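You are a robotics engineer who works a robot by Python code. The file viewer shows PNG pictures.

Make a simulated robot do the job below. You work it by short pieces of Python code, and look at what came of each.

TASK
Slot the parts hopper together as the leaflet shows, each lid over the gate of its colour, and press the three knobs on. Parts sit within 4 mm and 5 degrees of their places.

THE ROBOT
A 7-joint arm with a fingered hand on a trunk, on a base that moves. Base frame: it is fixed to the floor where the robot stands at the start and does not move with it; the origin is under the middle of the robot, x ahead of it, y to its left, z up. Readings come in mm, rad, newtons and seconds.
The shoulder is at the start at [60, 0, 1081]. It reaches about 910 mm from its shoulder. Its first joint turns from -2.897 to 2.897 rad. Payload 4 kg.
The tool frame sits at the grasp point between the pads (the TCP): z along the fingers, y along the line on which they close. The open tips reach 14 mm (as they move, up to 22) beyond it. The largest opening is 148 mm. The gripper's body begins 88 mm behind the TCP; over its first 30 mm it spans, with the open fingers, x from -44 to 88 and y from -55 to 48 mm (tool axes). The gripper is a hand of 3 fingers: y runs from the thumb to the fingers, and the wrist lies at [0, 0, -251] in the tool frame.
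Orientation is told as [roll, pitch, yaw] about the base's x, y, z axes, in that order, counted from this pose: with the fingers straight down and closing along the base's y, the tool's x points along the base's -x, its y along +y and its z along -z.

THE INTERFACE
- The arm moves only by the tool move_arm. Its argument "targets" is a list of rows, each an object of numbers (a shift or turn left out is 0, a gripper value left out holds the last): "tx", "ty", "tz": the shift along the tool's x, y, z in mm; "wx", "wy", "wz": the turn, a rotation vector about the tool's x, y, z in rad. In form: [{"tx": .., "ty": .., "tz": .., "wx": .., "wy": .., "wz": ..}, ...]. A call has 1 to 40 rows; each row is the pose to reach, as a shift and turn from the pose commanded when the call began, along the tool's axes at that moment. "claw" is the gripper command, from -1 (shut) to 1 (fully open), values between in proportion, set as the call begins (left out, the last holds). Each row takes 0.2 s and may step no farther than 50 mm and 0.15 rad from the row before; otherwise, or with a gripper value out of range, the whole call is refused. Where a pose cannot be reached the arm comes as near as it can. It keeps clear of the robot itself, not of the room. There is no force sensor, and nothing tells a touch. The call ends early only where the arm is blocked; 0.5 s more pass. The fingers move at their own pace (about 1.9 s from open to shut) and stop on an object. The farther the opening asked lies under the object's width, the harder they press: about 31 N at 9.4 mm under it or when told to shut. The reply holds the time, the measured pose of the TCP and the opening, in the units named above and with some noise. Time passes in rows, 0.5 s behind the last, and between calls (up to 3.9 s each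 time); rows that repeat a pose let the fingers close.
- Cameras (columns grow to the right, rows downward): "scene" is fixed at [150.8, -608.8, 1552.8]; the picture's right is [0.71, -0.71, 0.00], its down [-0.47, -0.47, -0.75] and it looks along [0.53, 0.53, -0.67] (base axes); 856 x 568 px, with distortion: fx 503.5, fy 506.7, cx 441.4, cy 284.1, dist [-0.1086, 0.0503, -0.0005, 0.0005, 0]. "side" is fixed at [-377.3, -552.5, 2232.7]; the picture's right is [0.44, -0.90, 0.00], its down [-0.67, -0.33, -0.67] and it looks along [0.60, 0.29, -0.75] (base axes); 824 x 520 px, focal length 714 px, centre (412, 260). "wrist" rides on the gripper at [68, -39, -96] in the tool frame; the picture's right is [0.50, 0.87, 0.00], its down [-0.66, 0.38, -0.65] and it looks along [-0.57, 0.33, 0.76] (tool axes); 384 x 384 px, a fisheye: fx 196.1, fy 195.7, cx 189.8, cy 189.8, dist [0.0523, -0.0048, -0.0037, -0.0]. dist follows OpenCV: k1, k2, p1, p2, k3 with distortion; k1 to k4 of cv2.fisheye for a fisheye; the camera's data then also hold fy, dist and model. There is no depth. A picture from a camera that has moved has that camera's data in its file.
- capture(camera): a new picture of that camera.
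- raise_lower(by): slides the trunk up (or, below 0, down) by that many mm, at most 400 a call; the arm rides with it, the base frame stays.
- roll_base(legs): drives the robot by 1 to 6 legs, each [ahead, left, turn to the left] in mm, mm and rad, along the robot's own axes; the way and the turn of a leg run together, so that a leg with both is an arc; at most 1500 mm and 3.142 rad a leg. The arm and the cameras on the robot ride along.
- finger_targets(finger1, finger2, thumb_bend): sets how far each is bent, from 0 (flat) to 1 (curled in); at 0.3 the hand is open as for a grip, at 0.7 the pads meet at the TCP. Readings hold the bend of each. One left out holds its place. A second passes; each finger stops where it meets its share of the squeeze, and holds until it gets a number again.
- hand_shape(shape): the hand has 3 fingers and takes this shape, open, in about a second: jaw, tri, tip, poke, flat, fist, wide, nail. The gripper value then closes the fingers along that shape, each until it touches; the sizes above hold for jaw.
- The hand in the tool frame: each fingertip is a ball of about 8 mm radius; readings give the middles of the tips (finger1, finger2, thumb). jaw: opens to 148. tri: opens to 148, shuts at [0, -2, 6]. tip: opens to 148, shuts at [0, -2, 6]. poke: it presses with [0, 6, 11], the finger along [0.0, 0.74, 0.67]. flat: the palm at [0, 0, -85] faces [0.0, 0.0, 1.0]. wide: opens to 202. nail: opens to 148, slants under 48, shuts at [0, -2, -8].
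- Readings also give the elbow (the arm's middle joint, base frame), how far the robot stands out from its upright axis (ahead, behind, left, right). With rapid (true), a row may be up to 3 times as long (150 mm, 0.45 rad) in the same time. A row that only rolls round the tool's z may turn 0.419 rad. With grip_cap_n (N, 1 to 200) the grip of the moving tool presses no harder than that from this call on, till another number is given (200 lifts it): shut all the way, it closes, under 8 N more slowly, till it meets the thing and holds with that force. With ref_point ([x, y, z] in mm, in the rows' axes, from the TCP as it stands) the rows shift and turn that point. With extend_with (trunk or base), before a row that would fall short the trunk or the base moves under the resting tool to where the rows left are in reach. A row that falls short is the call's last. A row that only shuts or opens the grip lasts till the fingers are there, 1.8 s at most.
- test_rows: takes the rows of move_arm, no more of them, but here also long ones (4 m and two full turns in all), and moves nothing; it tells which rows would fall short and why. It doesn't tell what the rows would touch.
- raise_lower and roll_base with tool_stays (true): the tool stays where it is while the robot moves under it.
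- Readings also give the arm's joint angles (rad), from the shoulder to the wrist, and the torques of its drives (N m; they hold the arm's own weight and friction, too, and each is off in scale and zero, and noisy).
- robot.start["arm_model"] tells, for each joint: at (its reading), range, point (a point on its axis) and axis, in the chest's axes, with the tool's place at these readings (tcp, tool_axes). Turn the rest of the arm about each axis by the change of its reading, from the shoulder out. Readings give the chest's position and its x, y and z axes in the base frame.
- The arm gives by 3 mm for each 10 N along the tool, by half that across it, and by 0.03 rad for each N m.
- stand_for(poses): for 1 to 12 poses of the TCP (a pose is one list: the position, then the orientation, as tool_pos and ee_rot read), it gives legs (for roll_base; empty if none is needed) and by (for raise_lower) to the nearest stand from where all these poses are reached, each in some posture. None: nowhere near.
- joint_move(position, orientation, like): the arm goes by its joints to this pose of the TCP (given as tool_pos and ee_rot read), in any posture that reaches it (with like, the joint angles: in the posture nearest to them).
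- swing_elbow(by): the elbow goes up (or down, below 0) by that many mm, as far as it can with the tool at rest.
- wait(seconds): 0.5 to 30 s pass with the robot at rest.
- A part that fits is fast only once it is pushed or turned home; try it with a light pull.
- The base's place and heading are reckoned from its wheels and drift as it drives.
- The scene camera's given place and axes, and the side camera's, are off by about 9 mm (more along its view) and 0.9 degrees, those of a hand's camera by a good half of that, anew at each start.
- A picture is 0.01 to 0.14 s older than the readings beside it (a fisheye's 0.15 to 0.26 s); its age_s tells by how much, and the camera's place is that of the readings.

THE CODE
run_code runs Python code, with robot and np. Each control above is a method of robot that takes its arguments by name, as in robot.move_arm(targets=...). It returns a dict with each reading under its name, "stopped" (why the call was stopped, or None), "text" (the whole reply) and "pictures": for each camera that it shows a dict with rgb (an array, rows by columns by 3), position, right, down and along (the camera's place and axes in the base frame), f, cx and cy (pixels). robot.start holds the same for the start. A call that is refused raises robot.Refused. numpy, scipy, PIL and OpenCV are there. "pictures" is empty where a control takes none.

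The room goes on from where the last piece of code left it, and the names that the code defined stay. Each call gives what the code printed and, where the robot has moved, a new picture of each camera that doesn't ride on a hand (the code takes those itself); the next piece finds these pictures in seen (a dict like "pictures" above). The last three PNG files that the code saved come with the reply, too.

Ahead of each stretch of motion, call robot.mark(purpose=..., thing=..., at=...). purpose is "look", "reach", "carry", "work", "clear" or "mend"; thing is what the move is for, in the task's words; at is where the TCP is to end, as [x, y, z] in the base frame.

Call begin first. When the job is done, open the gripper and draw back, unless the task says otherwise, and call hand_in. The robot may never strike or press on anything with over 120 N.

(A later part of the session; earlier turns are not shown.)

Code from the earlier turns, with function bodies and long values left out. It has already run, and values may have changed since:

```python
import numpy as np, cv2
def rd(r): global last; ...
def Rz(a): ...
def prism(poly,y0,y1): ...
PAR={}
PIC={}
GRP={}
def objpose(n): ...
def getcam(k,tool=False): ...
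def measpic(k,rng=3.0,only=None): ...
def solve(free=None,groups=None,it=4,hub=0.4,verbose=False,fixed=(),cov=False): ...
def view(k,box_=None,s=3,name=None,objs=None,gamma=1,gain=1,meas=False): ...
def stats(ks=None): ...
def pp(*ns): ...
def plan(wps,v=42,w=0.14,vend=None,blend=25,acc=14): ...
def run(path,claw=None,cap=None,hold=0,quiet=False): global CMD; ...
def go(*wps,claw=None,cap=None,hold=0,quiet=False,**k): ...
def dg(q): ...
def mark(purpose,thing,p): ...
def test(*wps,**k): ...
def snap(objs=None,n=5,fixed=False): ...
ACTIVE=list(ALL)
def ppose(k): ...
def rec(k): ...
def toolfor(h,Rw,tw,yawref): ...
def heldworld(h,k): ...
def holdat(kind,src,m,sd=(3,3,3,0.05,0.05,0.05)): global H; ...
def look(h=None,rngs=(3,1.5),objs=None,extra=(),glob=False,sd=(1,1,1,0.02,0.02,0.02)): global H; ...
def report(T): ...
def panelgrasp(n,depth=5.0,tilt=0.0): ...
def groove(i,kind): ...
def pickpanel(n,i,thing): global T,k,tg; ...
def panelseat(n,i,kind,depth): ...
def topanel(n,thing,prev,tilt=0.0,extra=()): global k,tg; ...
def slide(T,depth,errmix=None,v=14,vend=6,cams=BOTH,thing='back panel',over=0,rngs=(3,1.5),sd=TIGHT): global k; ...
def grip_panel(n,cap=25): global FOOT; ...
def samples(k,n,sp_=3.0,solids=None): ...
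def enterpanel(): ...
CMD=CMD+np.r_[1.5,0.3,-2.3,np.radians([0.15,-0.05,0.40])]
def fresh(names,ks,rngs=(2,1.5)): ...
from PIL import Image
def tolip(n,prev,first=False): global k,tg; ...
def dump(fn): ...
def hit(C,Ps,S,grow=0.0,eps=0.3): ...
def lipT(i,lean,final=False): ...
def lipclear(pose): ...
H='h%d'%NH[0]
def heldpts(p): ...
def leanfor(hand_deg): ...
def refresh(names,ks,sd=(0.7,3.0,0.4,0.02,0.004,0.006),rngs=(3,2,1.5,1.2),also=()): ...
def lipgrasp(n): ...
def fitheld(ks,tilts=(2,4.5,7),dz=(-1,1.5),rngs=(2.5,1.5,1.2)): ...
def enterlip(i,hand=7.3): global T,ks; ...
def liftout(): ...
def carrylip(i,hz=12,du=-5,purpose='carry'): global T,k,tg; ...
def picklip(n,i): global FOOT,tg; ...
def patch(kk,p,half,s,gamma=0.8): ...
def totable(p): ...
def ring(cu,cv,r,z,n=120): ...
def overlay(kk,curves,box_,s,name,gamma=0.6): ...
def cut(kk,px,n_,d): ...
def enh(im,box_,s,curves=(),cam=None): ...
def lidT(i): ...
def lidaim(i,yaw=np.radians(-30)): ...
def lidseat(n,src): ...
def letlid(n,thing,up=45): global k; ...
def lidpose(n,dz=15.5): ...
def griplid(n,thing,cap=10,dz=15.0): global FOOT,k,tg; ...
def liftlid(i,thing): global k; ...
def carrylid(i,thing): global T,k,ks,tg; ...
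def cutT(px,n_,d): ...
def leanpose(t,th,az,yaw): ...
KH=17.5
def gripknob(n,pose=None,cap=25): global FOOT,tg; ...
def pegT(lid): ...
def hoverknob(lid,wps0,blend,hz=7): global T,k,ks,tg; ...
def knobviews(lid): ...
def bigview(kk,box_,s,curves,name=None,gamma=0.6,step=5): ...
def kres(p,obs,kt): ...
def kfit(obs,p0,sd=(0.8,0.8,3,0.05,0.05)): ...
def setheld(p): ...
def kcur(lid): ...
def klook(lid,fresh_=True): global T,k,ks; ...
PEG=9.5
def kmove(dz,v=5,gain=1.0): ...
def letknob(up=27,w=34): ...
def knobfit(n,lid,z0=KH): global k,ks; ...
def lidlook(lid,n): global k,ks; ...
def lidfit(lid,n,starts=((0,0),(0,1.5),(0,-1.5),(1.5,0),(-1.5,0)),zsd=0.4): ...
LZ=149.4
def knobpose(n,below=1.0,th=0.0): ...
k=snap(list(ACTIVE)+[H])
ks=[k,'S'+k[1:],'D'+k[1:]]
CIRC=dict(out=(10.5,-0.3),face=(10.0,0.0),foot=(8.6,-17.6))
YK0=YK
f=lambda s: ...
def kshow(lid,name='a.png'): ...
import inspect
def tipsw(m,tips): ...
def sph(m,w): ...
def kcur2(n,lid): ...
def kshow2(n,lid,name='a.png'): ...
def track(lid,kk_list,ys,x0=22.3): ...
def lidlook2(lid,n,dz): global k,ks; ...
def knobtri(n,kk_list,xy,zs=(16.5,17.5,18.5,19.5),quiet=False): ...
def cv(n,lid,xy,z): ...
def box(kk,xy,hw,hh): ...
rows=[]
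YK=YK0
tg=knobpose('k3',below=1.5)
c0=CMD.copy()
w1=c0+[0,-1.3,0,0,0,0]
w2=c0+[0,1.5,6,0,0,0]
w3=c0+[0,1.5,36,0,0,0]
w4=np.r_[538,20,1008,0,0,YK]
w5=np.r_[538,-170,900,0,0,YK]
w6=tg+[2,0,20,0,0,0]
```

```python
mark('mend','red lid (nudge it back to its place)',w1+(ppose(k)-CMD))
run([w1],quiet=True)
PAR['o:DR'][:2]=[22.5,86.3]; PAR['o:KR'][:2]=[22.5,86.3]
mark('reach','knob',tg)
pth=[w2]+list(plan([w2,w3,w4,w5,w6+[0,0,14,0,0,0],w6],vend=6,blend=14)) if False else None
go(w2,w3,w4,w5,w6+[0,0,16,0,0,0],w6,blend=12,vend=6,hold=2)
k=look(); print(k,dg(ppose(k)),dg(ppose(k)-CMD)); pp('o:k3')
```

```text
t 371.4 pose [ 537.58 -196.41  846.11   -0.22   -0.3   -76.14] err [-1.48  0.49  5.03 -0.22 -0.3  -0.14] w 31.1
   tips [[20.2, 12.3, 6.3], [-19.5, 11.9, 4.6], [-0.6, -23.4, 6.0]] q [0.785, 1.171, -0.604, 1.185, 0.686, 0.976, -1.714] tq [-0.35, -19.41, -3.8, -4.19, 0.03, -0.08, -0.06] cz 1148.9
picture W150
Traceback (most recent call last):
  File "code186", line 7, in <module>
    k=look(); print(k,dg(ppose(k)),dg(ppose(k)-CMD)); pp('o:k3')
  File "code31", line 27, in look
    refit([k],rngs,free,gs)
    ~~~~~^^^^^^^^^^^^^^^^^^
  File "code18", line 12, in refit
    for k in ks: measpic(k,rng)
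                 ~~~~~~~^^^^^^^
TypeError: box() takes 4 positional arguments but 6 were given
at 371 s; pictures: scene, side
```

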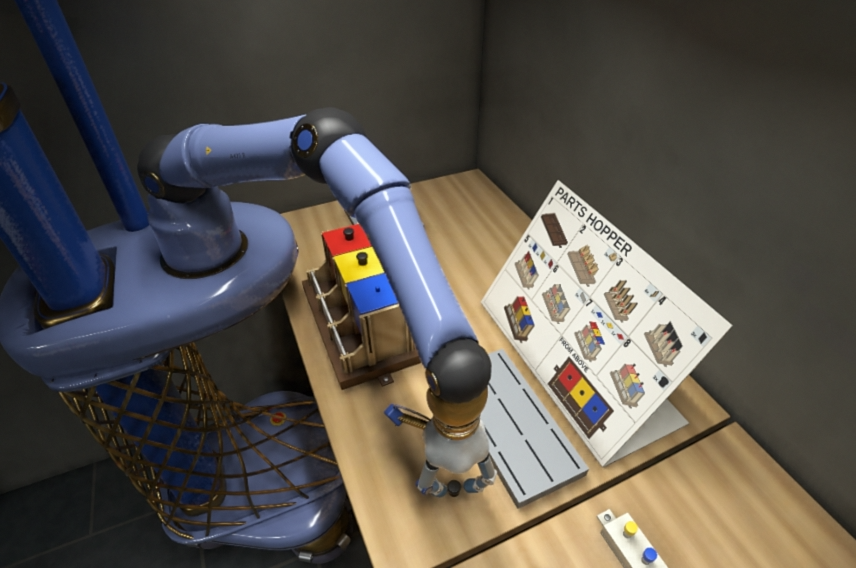

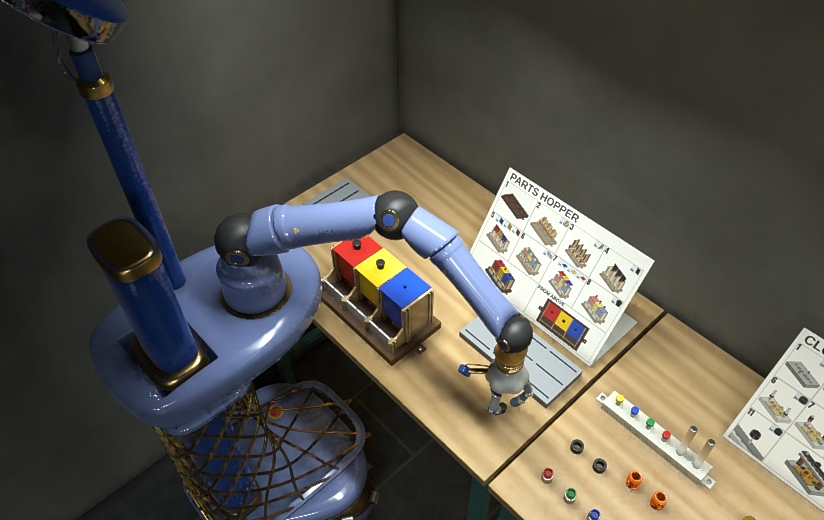

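```python
import gc,types,dis,linecache
olds=[o for o in gc.get_objects() if isinstance(o,types.FunctionType) and o.__name__ in('box','cv','track','sph')]
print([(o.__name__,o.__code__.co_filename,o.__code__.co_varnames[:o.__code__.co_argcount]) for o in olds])
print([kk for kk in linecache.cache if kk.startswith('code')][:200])
def names(c):
    s=set(i.argval for i in dis.get_instructions(c) if i.opname=='LOAD_GLOBAL')
    for x in c.co_consts:
        if isinstance(x,types.CodeType): s|=names(x)
    return s
mine={'box','cv','rows','track','sph','S','m','p','a','b','s','g','pc','kt','kr','up','tgt','pth','err','obs','f','fn','tipsw','lst','xy','cc','kk','i','n','w','m1','m0','mA','Rh','Rk','tk','ft','Rn','Ro','e','lz','cg','c0','m2','e2'}
for n_,o in list(globals().items()):
    if isinstance(o,types.FunctionType):
        u=names(o.__code__)&mine
        if u: print(n_,o.__code__.co_filename,u)
```

```text
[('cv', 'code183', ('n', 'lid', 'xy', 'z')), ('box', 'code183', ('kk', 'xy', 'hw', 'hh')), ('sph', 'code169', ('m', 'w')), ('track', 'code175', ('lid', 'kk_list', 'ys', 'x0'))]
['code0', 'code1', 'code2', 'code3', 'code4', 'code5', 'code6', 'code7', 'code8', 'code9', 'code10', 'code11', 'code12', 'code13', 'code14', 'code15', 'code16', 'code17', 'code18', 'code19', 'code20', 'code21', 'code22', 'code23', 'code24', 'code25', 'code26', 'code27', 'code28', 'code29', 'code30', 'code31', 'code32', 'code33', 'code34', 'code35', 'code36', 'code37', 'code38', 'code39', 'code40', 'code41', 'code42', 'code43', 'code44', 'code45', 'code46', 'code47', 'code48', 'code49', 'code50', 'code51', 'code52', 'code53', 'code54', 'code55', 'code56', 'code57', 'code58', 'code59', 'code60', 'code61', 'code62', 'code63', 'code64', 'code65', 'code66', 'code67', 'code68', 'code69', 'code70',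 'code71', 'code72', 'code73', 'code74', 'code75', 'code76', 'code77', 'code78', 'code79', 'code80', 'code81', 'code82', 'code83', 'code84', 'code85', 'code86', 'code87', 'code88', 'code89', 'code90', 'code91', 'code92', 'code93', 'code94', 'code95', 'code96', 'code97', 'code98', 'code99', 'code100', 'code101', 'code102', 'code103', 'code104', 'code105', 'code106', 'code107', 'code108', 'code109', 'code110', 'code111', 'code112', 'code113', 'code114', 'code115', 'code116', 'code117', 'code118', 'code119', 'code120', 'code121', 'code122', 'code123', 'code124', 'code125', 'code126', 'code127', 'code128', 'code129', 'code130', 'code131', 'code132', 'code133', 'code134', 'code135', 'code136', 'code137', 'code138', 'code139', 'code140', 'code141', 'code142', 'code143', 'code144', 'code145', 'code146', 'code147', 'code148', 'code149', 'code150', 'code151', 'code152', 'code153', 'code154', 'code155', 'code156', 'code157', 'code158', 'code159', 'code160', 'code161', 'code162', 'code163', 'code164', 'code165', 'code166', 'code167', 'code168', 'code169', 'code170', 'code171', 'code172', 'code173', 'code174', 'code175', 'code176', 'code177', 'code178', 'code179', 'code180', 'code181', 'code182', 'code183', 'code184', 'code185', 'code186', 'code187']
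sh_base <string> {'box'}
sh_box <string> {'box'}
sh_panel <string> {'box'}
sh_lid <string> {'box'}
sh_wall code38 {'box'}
at 371 s; pictures: none, as the robot has not moved
```

```python
def box(x0,x1,y0,y1,z0,z1): return prism([(x0,z0),(x1,z0),(x1,z1),(x0,z1)],y0,y1)
k=look(); print(k,dg(ppose(k)),dg(ppose(k)-CMD)); pp('o:k3'); stats([k])
u_,v_=getcam(k).proj(objpose('k3')[1][None]-[0,0,8])[0].round().astype(int)
Rk,tk=objpose('k3')
cc=[(ring(0,0,r_,z_,40)@Rk.T+tk,cl) for (r_,z_),cl in zip(CIRC.values(),[(255,0,255),(255,255,0),(0,255,255)])]
Image.fromarray(np.hstack([bigview(k,(u_-24,v_-24,u_+24,v_+24),12,c) for c in ([],cc)])).save('a.png')
view(k,(0,0,384,384),2,'b.png')
```

```text
picture W151
W151 [ 536.15 -196.52  845.26   -0.14   -0.23  -76.16] [-2.91  0.38  4.18 -0.14 -0.23 -0.16]
o:k3 [ 537.97 -197.19   17.29    0.      0.      0.  ]
W151 rackP:132/132/0.11 k3:34/34/0.14
at 371 s; pictures: a.png, b.png
```

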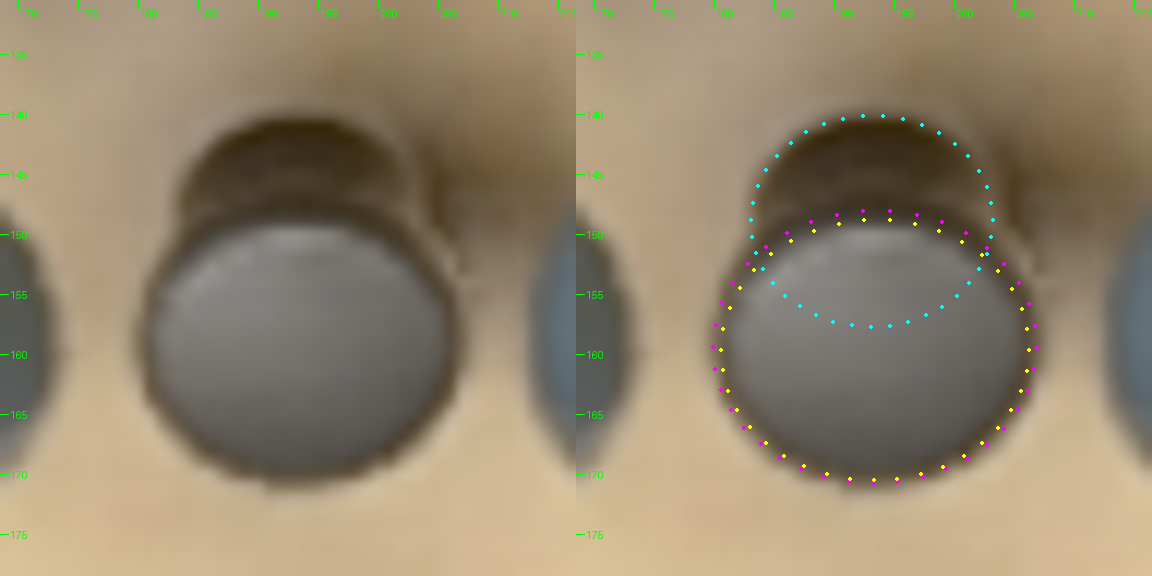

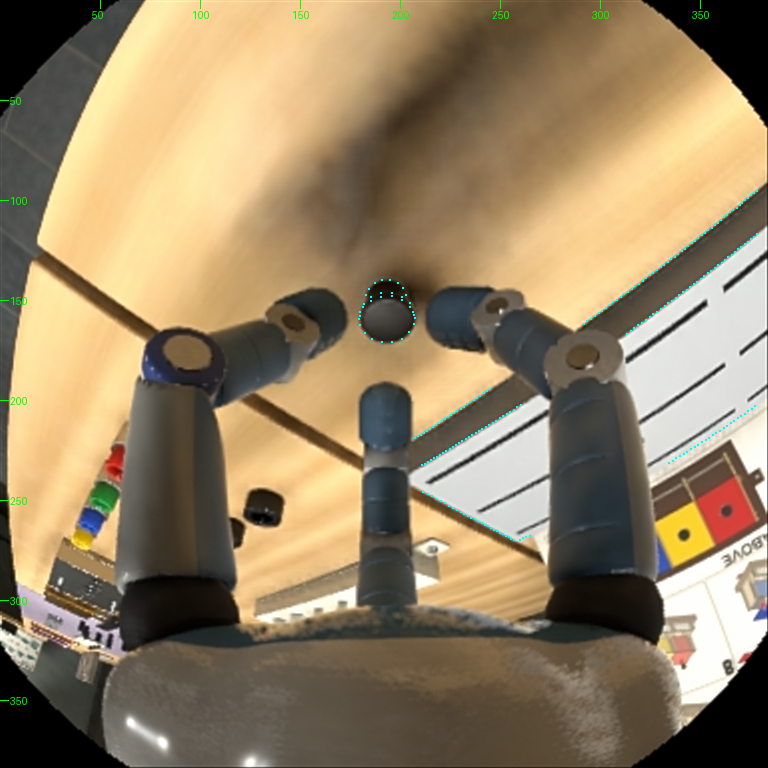

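```python
tg=knobpose('k3',below=1.5)
err=(ppose(k)-CMD)*[1,1,1,.7,.7,0]
mark('reach','knob',tg); go(tg-err,v=8,vend=2,hold=1)
k=look(); print(k,dg(ppose(k)),'off',dg(ppose(k)-tg),'err',dg(ppose(k)-CMD)); pp('o:k3'); stats([k])
print(tipsw(ppose(k),last['fingertips']).round(1),objpose('k3')[1])
```

```text
t 372.7 pose [ 539.8  -197.51  820.31   -0.22   -0.3   -76.14] err [-0.17 -0.22  3.4  -0.32 -0.46 -0.14] w 31.1
   tips [[20.2, 12.3, 6.3], [-19.5, 11.9, 4.6], [-0.6, -23.4, 6.0]] q [0.785, 1.23, -0.609, 1.161, 0.724, 0.951, -1.724] tq [0.29, -19.23, -3.87, -4.22, -0.05, -0.05, -0.01] cz 1151.1
picture W152
W152 [ 537.66 -196.7   819.94   -0.18   -0.25  -76.16] off [ 0.6   0.21 -1.15 -0.18 -0.25 -0.16] err [-2.31  0.59  3.03 -0.28 -0.41 -0.16]
o:k3 [ 537.97 -197.19   17.29    0.      0.      0.  ]
W152 rackP:124/124/0.11 k3:36/36/0.20
[[ 545.4 -172.3  808.6]
 [ 555.3 -214.2  810.5]
 [ 513.2 -203.4  808.9]] [ 537.96 -197.2   812.59]
at 373 s; pictures: scene, side
```

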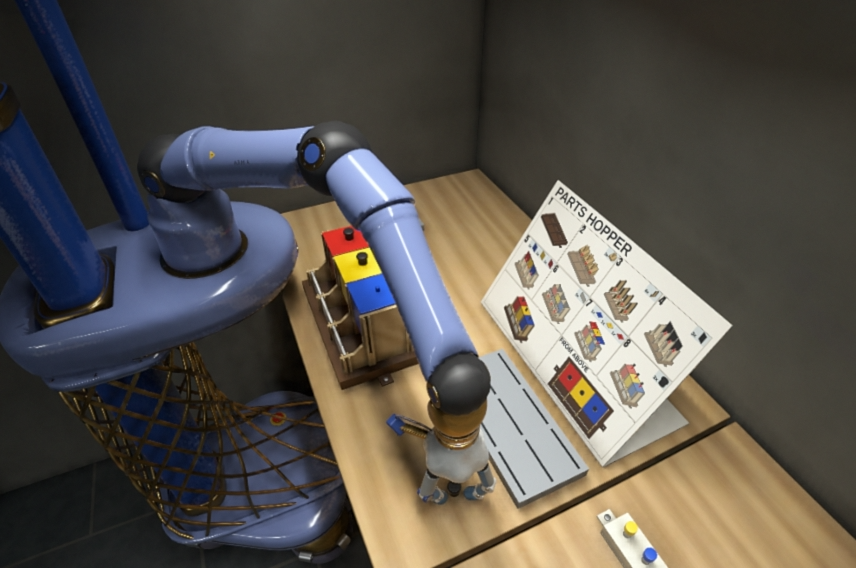

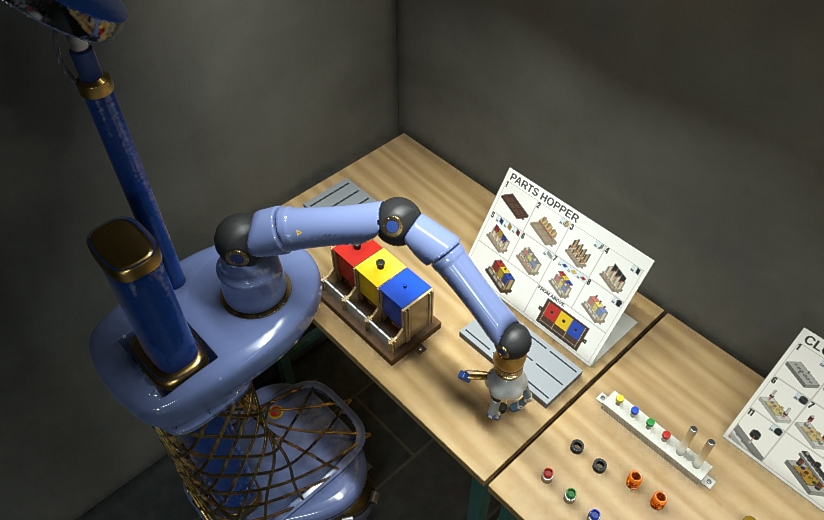

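```python
run([CMD+[-0.2,0,1.6,0,0,0]])
run([CMD.copy()],claw=-1,cap=25)
kk_=snap([o for o in ACTIVE if o!='k3']); rec(kk_)
for r_ in (3,1.5):
    measpic(kk_,r_); solve(['p:'+kk_],[g for g in GRP if g[0]==kk_],it=3)
k=kk_; print(dg(ppose(k)),'off',dg(ppose(k)-tg))
holdat('knob','k3',ppose(k)); FOOT=np.array([0,0,-KH]); print(H,dg(PAR['o:'+H]))
Rk,tk=heldworld(H,k)
cc=[(ring(0,0,r_,z_,40)@Rk.T+tk,cl) for (r_,z_),cl in zip(CIRC.values(),[(255,0,255),(255,255,0),(0,255,255)])]
Image.fromarray(np.hstack([bigview(k,(170,142,218,198),12,c) for c in ([],cc)])).save('a.png')
```

```text
t 373.4 pose [ 537.85 -196.85  822.41   -0.32   -0.38  -76.2 ] err [-1.92  0.44  3.9  -0.42 -0.54 -0.2 ] w 31.1
   tips [[20.2, 12.3, 6.3], [-19.5, 11.9, 4.6], [-0.6, -23.4, 6.0]] q [0.785, 1.227, -0.609, 1.162, 0.724, 0.953, -1.724] tq [-0.02, -19.46, -4.14, -4.12, -0.1, 0.05, 0.01] cz 1151.1
t 374.8 pose [ 537.85 -196.85  822.41   -0.32   -0.38  -76.2 ] err [-1.92  0.44  3.9  -0.42 -0.54 -0.2 ] w 18.6
   tips [[13.2, 7.1, 5.0], [-13.7, 9.4, 4.7], [-0.1, -15.3, 5.3]] q [0.785, 1.227, -0.609, 1.162, 0.724, 0.953, -1.724] tq [0.07, -19.41, -3.88, -4.28, -0.05, -0.02, -0.02] cz 1151.1
picture W153
[ 537.5  -196.86  820.94   -0.29   -0.31  -76.23] off [ 0.44  0.05 -0.15 -0.29 -0.31 -0.23]
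h111 [ 0.39  0.33 -8.35  0.32  0.26 76.22]
at 375 s; pictures: scene, side, a.png
```

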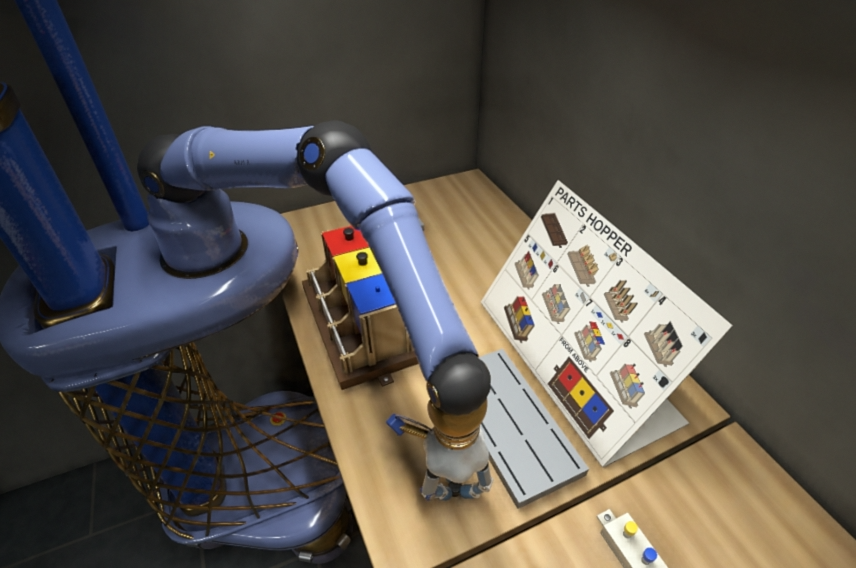

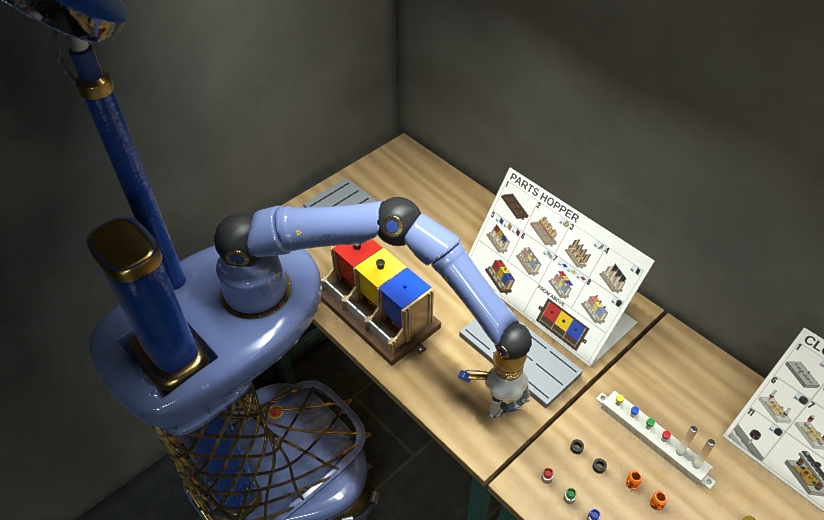

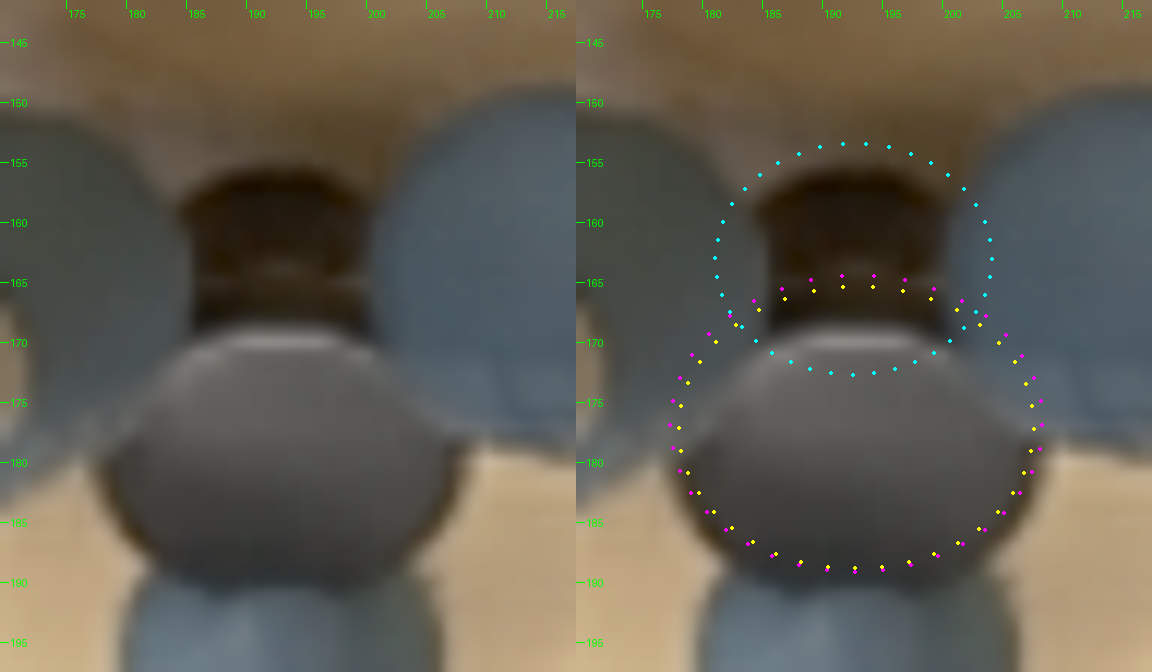

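```python
obs=[(k,'foot',[(184.8,159),(188,156.6),(193,155.7),(198,157.2),(200,159)],0.5),
     (k,'face',[(185,171.8),(192.5,168.6),(199.5,170.3)],0.6),
     (k,'out',[(177.4,180),(179.5,185.5),(208.4,180),(206.4,185.5),(188,190.6),(198,190.7)],0.5)]
p0=PAR['o:'+H].copy(); p0[:3]=[0.6,0.9,-7]
p=kfit(obs,p0,sd=(0.7,0.7,1.5,0.06,0.06))
setheld(p)
Rk,tk=heldworld(H,k)
cc=[(ring(0,0,r_,z_,40)@Rk.T+tk,cl) for (r_,z_),cl in zip(CIRC.values(),[(255,0,255),(255,255,0),(0,255,255)])]
Image.fromarray(np.hstack([bigview(k,(170,142,218,198),12,c) for c in ([],cc)])).save('a.png')
T=pegT('DB'); tg=toolfor(H,*T,YK); print(dg(tg))
w1=CMD+[0,0,30,0,0,0]; w2=np.r_[539,-10,1004,tg[3:]]; e3=np.array([-2.3,0.3,1.0,-0.004,-0.006,-0.004])
w3=tg-e3+[0,-8,22,0,0,0]; w4=tg-e3+[0,0,6,0,0,0]
test(w1,w2,w3,w4)
```

```text
in hand [ 1.73  1.22 -7.08  0.64  2.12 76.22] sd [0.55 0.36 0.87 1.59 1.6  0.  ] res [-1.1  0.1  0.4 -0.3 -1.3 -1.6  0.3 -0.8  0.2 -0.5 -0.2 -0.1 -1.1 -0.6]
[538.16 126.13 979.07  -0.59  -2.16 -76.  ]
12 rows: every row is in reach
fingertips at the last pose, as now bent (base frame): [[555.0, -55.0, 981.0], [554.0, -82.0, 981.0], [532.0, -65.0, 980.0]]
at 375 s; pictures: scene, side, a.png
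```

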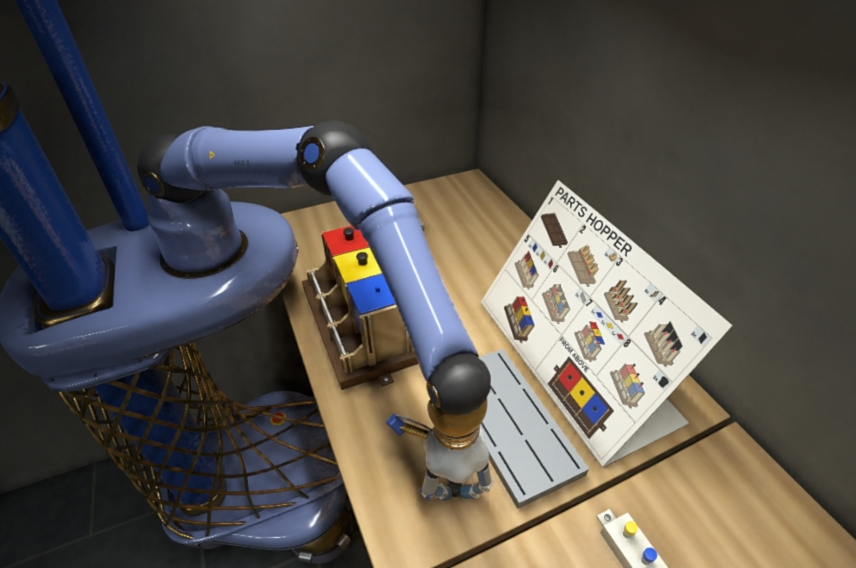

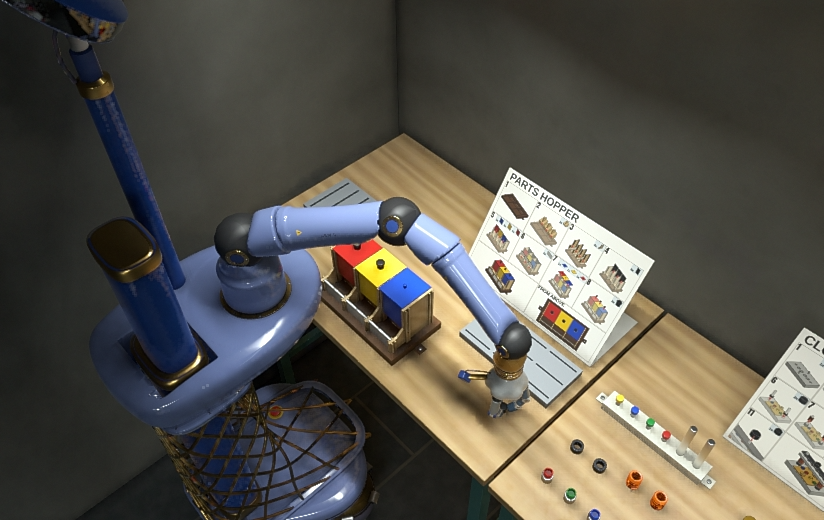

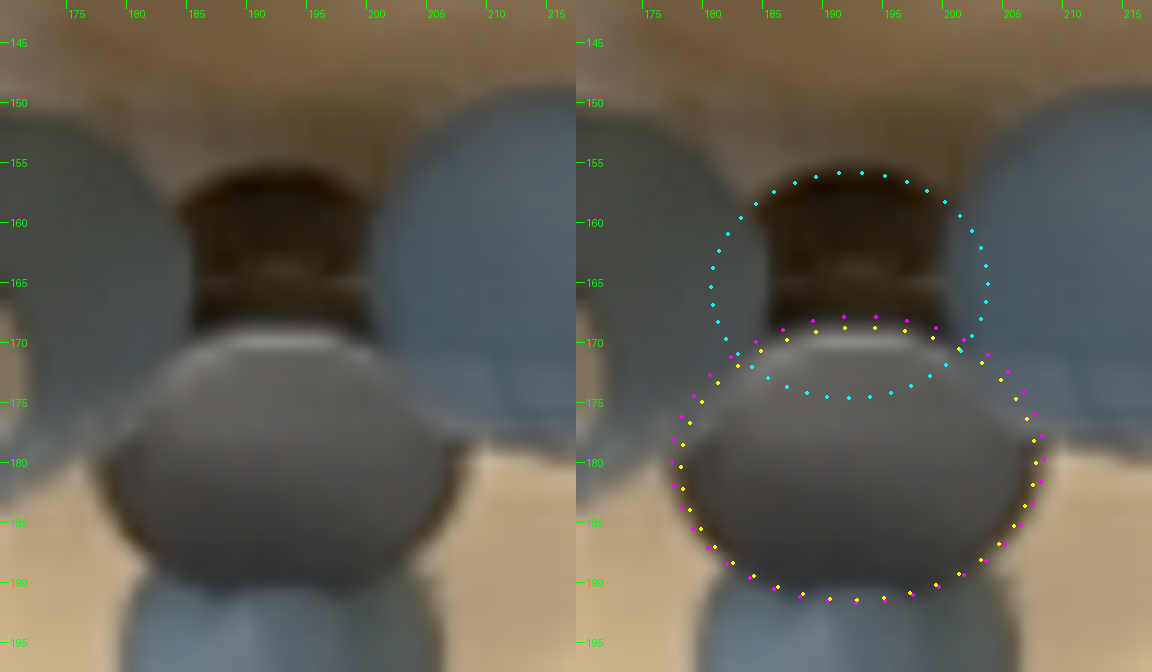

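```python
mark('carry','knob',tg+[0,0,-PEG,0,0,0])
go(w1,w2,w3,w4,blend=20,vend=4,hold=2)
e=klook('DB'); kshow('DB')
```

```text
t 377.9 pose [540.18 126.73 985.94  -0.97  -2.02 -76.06] err [-0.28  0.89  1.87 -0.61 -0.2  -0.29] w 17.8
   tips [[13.2, 7.1, 5.0], [-14.9, 8.9, 4.7], [-0.1, -15.3, 5.3]] q [-0.134, 0.297, -0.869, 2.302, 0.4, 0.644, -1.271] tq [0.55, -7.92, -1.4, -4.57, 0.04, 0.04, -0.05] cz 1150.9
picture W154
tq [0.55, -7.92, -1.4, -4.57, 0.04, 0.04, -0.05] [[13.2, 7.1, 5.0], [-14.9, 8.9, 4.7], [-0.1, -15.3, 5.3]] lid [ 22.93 -84.38 149.5   -0.01  -0.04 179.88]
foot vs place [ 0.65 -0.51  5.21 -0.34  0.   -0.13] err [-1.53  0.23  0.14 -0.57 -0.34 -0.35] in hand [ 1.73  1.22 -7.08  0.64  2.12 76.22]
at 378 s; pictures: scene, side, a.png
```

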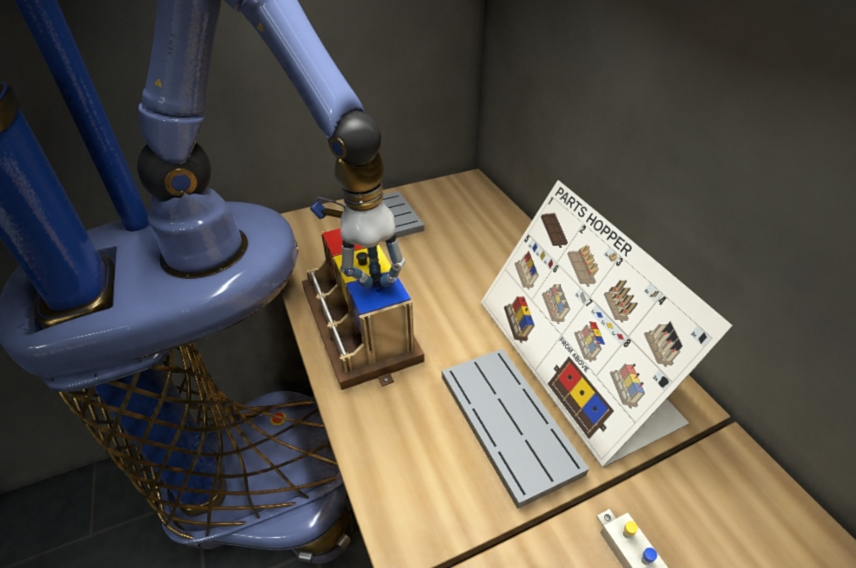

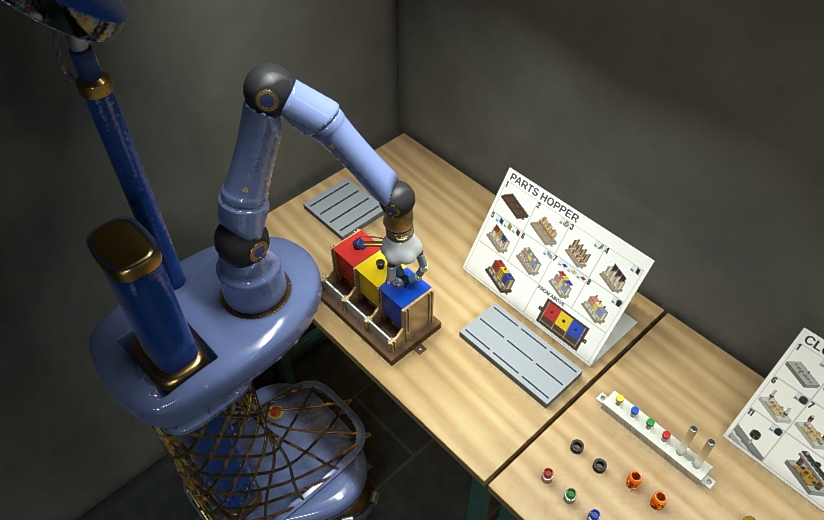

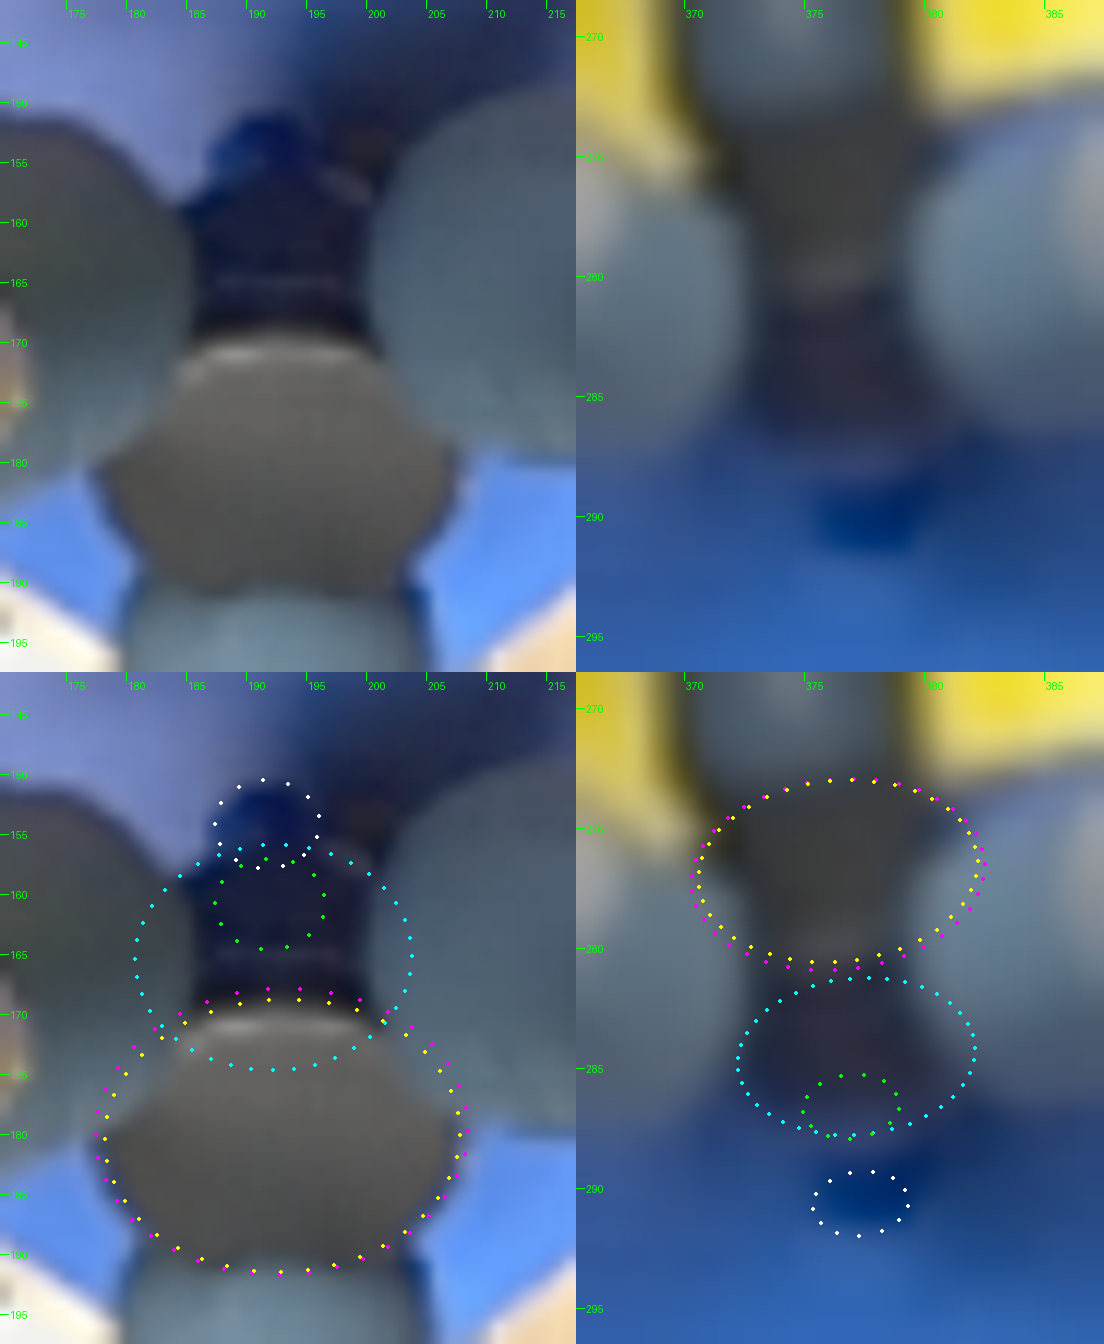

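```python
obs=[(k,'foot',[(184.8,158.8),(187,157),(197,157.2),(200,159)],0.5),
     (k,'face',[(184.5,172.3),(188,170.2),(193,169.3),(200,170.8)],0.6),
     (k,'out',[(176.9,181),(179.5,186.3),(208.0,181),(205.5,186.3),(187,191),(198,191.2)],0.5),
     (ks[1],'face',[(376,280.6)],0.4),(ks[1],'foot',[(377,288.1),(373.5,286.8)],0.5)]
p=kfit(obs,PAR['o:'+H].copy(),sd=(0.6,0.6,1.2,0.05,0.05))
setheld(p); T=pegT('DB'); report(T)
gq=toolfor(H,T[0],T[1]+[0,0,0.8],YK)-(ppose(k)-CMD)
print(dg(gq-CMD))
```

```text
in hand [ 2.17  1.26 -7.07  0.71  3.05 76.22] sd [0.3  0.28 0.48 1.2  1.35 0.  ] res [-0.9  0.3 -0.1 -0.3 -1.1 -0.1  0.2 -0.2  0.7 -0.5 -0.2 -0.3 -0.7  0.1 -0.2  0.3 -0.3]
foot vs place [ 0.51 -0.91  5.23 -0.27  0.93 -0.13] err [-1.53  0.23  0.14 -0.57 -0.34 -0.35] in hand [ 2.17  1.26 -7.07  0.71  3.05 76.22]
[-0.92  0.79 -4.45  0.28 -0.93  0.12]
at 378 s; pictures: none, as the robot has not moved
```

```python
go(gq,v=4,w=0.03,vend=2,hold=2,quiet=True)
e=klook('DB'); kshow('DB')
```

```text
picture W155
tq [0.13, -7.82, -1.61, -4.37, -0.04, 0.03, 0.0] [[13.2, 7.1, 5.0], [-14.9, 8.9, 4.7], [-0.1, -15.3, 5.3]] lid [ 22.91 -84.3  149.52  -0.01  -0.03 179.79]
foot vs place [-0.72  1.11  1.57  0.3   0.14  0.37] err [-2.22  1.27  0.95 -0.25 -0.2   0.01] in hand [ 2.17  1.26 -7.07  0.71  3.05 76.22]
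at 379 s; pictures: scene, side, a.png
```

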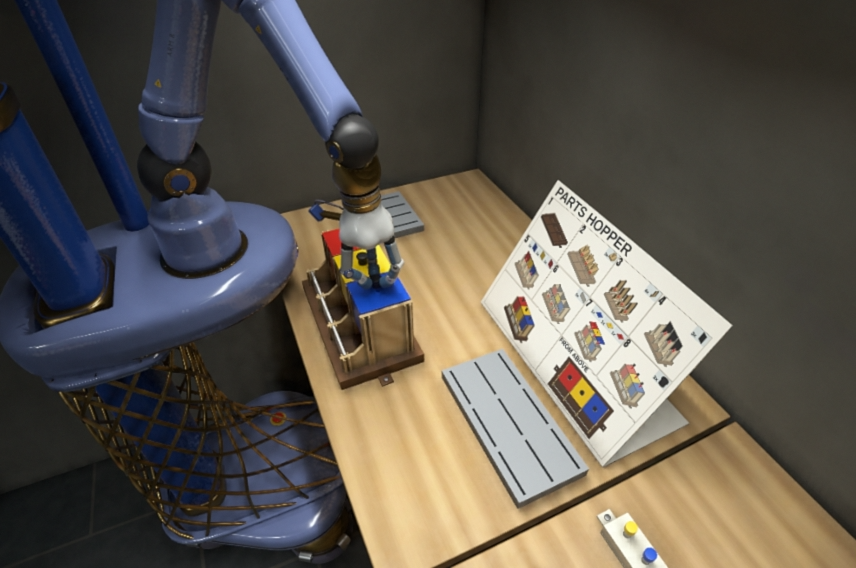

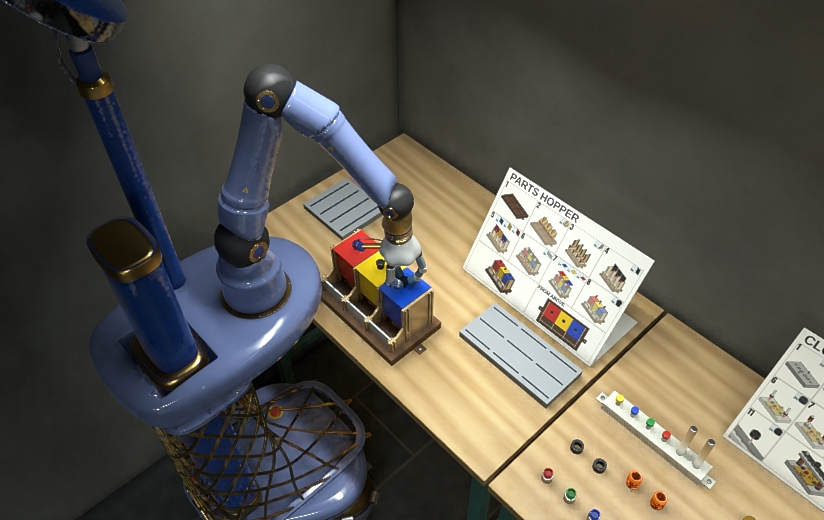

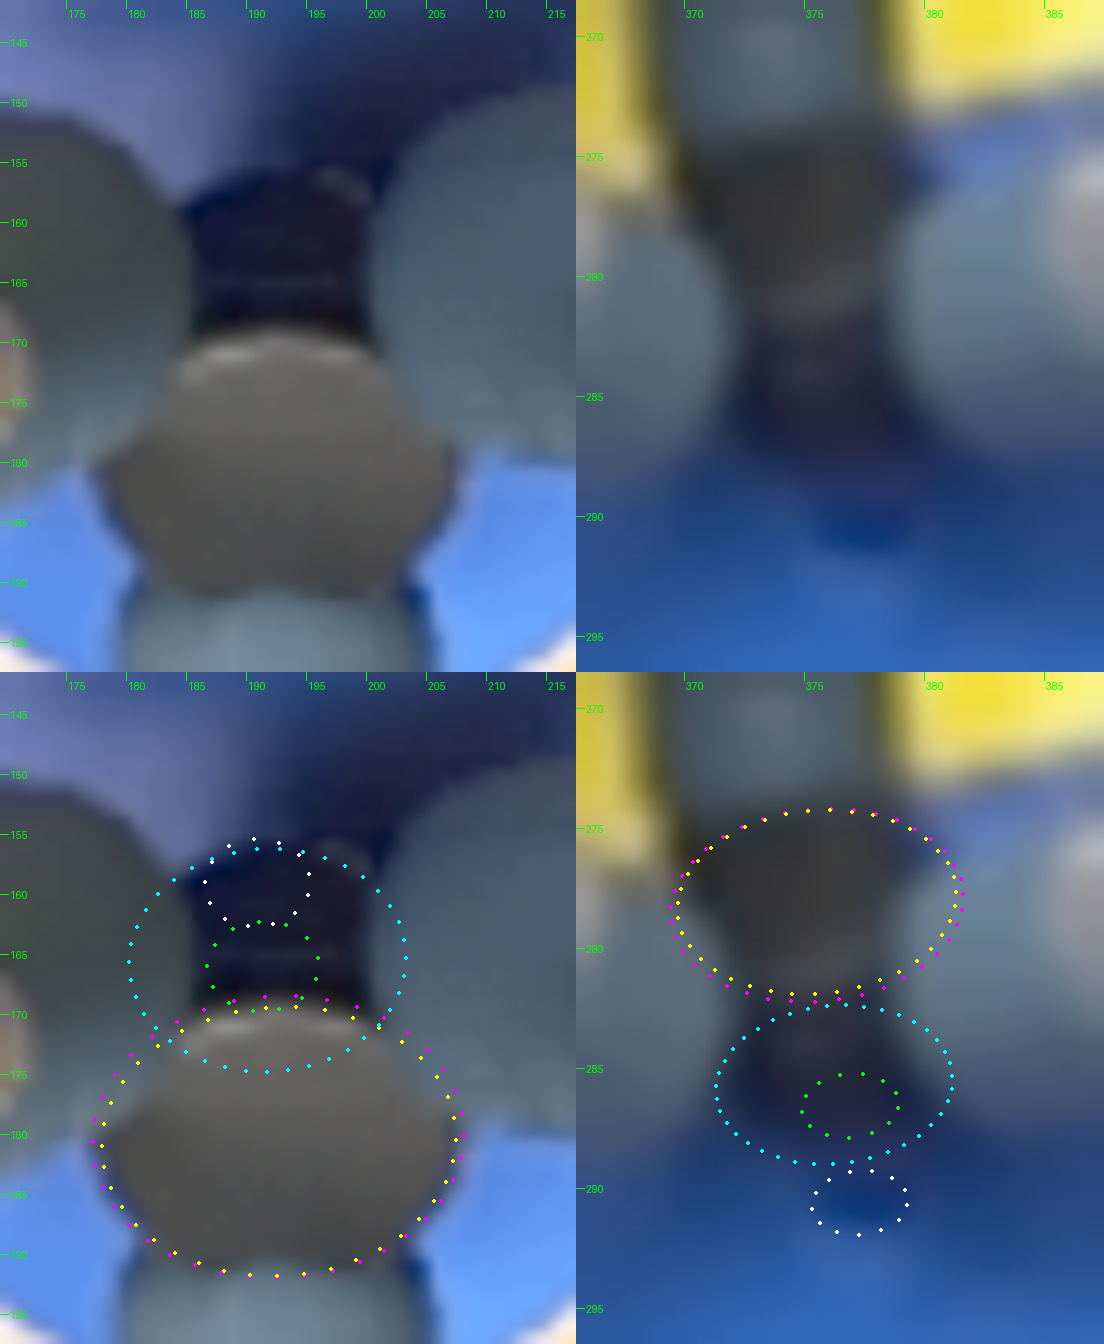

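```python
go(CMD+[0.45,-0.65,-1.1,0,0,0],v=3,w=0.03,vend=2,hold=1,quiet=True)
e=klook('DB')
if np.hypot(e[0],e[1])<0.7:
    go(CMD+[-e[0]*0.4,-e[1]*0.4,-5.0,0,0,0],v=3,w=0.03,vend=2,hold=1,quiet=True)
    e=klook('DB')
kshow('DB')
```

```text
picture W156
tq [-0.31, -7.8, -1.77, -3.88, -0.07, 0.02, 0.01] [[13.2, 7.1, 5.0], [-14.9, 8.9, 4.7], [-0.1, -15.3, 5.3]] lid [ 22.93 -84.33 149.5   -0.01  -0.04 179.73]
foot vs place [-0.12  0.83  1.59  0.3   0.13  0.37] err [-2.06  1.61  2.06 -0.25 -0.21  0.01] in hand [ 2.17  1.26 -7.07  0.71  3.05 76.22]
at 379 s; pictures: scene, side, a.png
```

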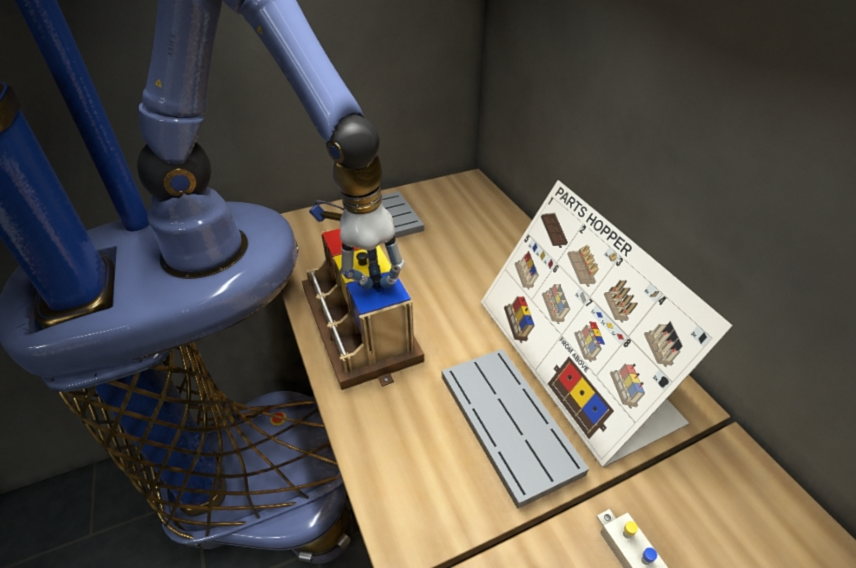

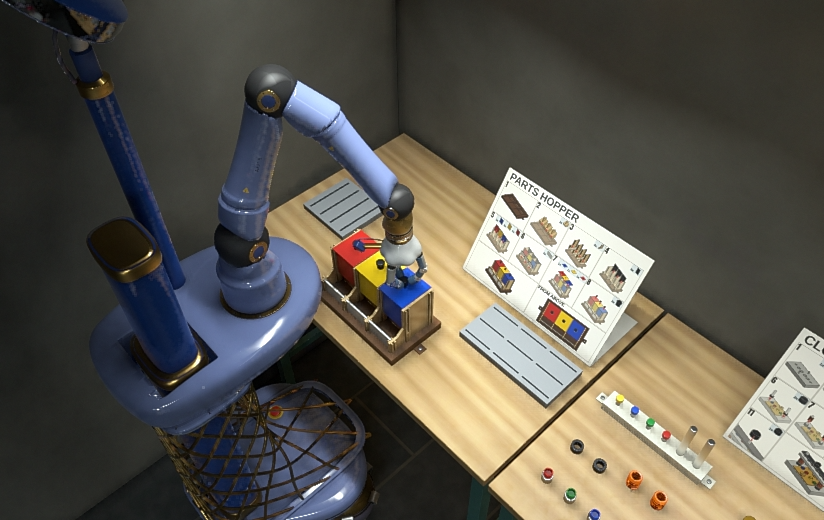

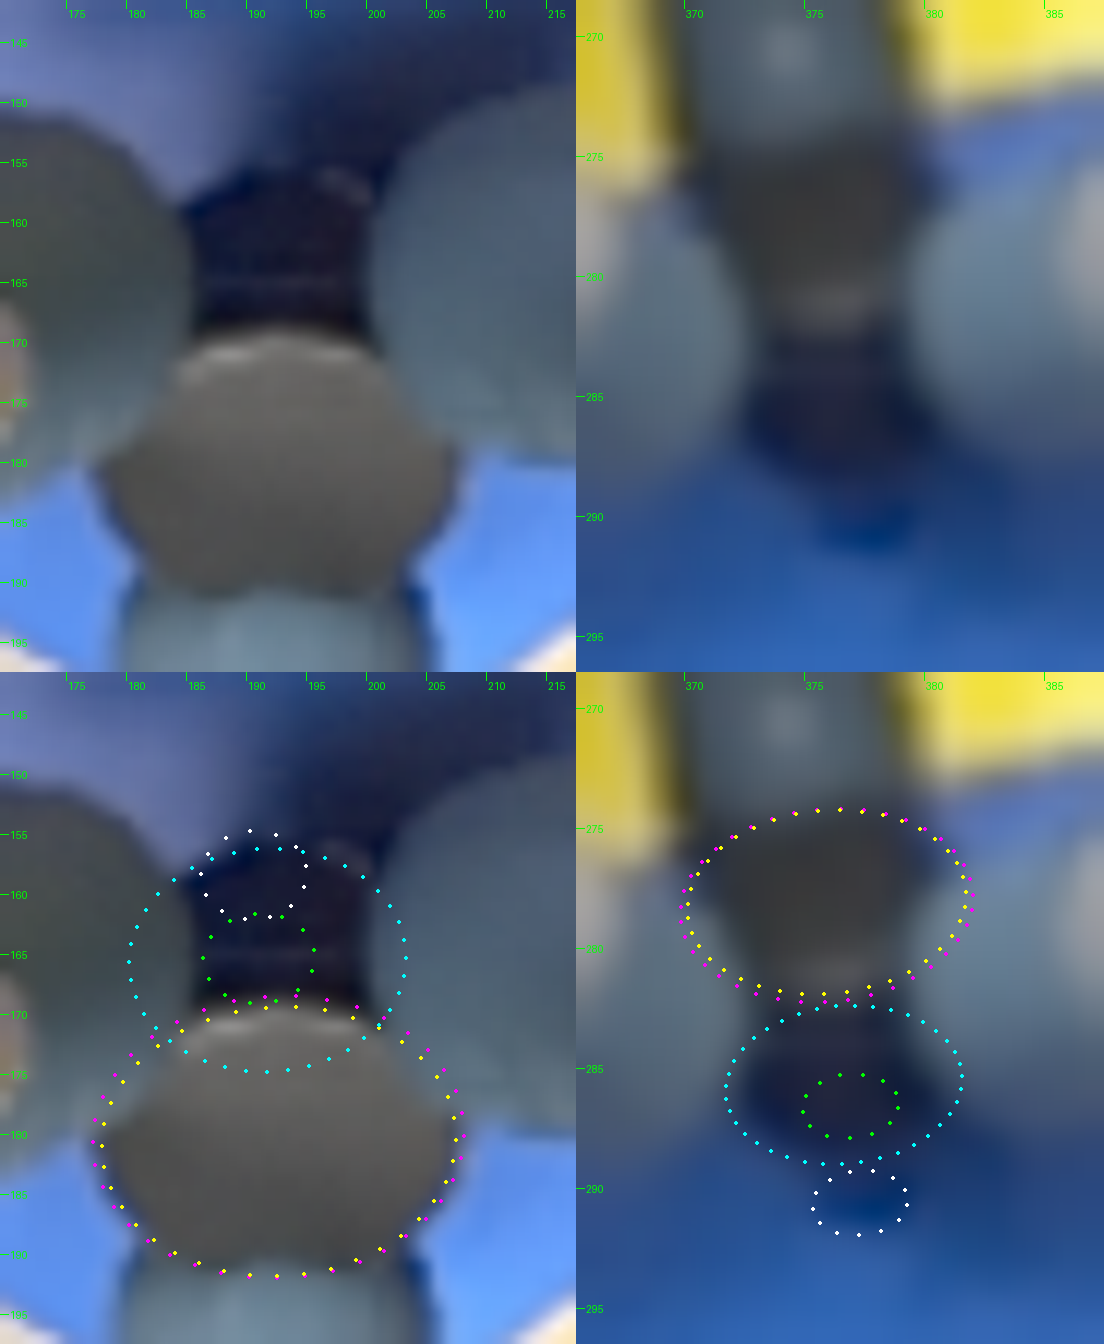

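```python
go(CMD+[0.05,-0.7,-0.3,0,0,0],CMD+[0.05,-0.7,-2.5,0,0,0],v=2,w=0.03,vend=1.5,hold=1,blend=0.2,quiet=True)
e=klook('DB'); kshow('DB')
```

```text
picture W157
tq [-0.02, -6.2, -1.43, -2.74, -0.05, -0.07, -0.03] [[13.2, 7.1, 5.0], [-13.5, 7.8, 5.4], [-0.1, -15.3, 5.3]] lid [ 22.93 -84.84 149.47  -0.    -0.03 179.76]
foot vs place [-0.08  0.7   0.18  0.18  0.06  0.38] err [-2.11  1.73  3.1  -0.37 -0.29  0.03] in hand [ 2.17  1.26 -7.07  0.71  3.05 76.22]
at 380 s; pictures: scene, side, a.png
```

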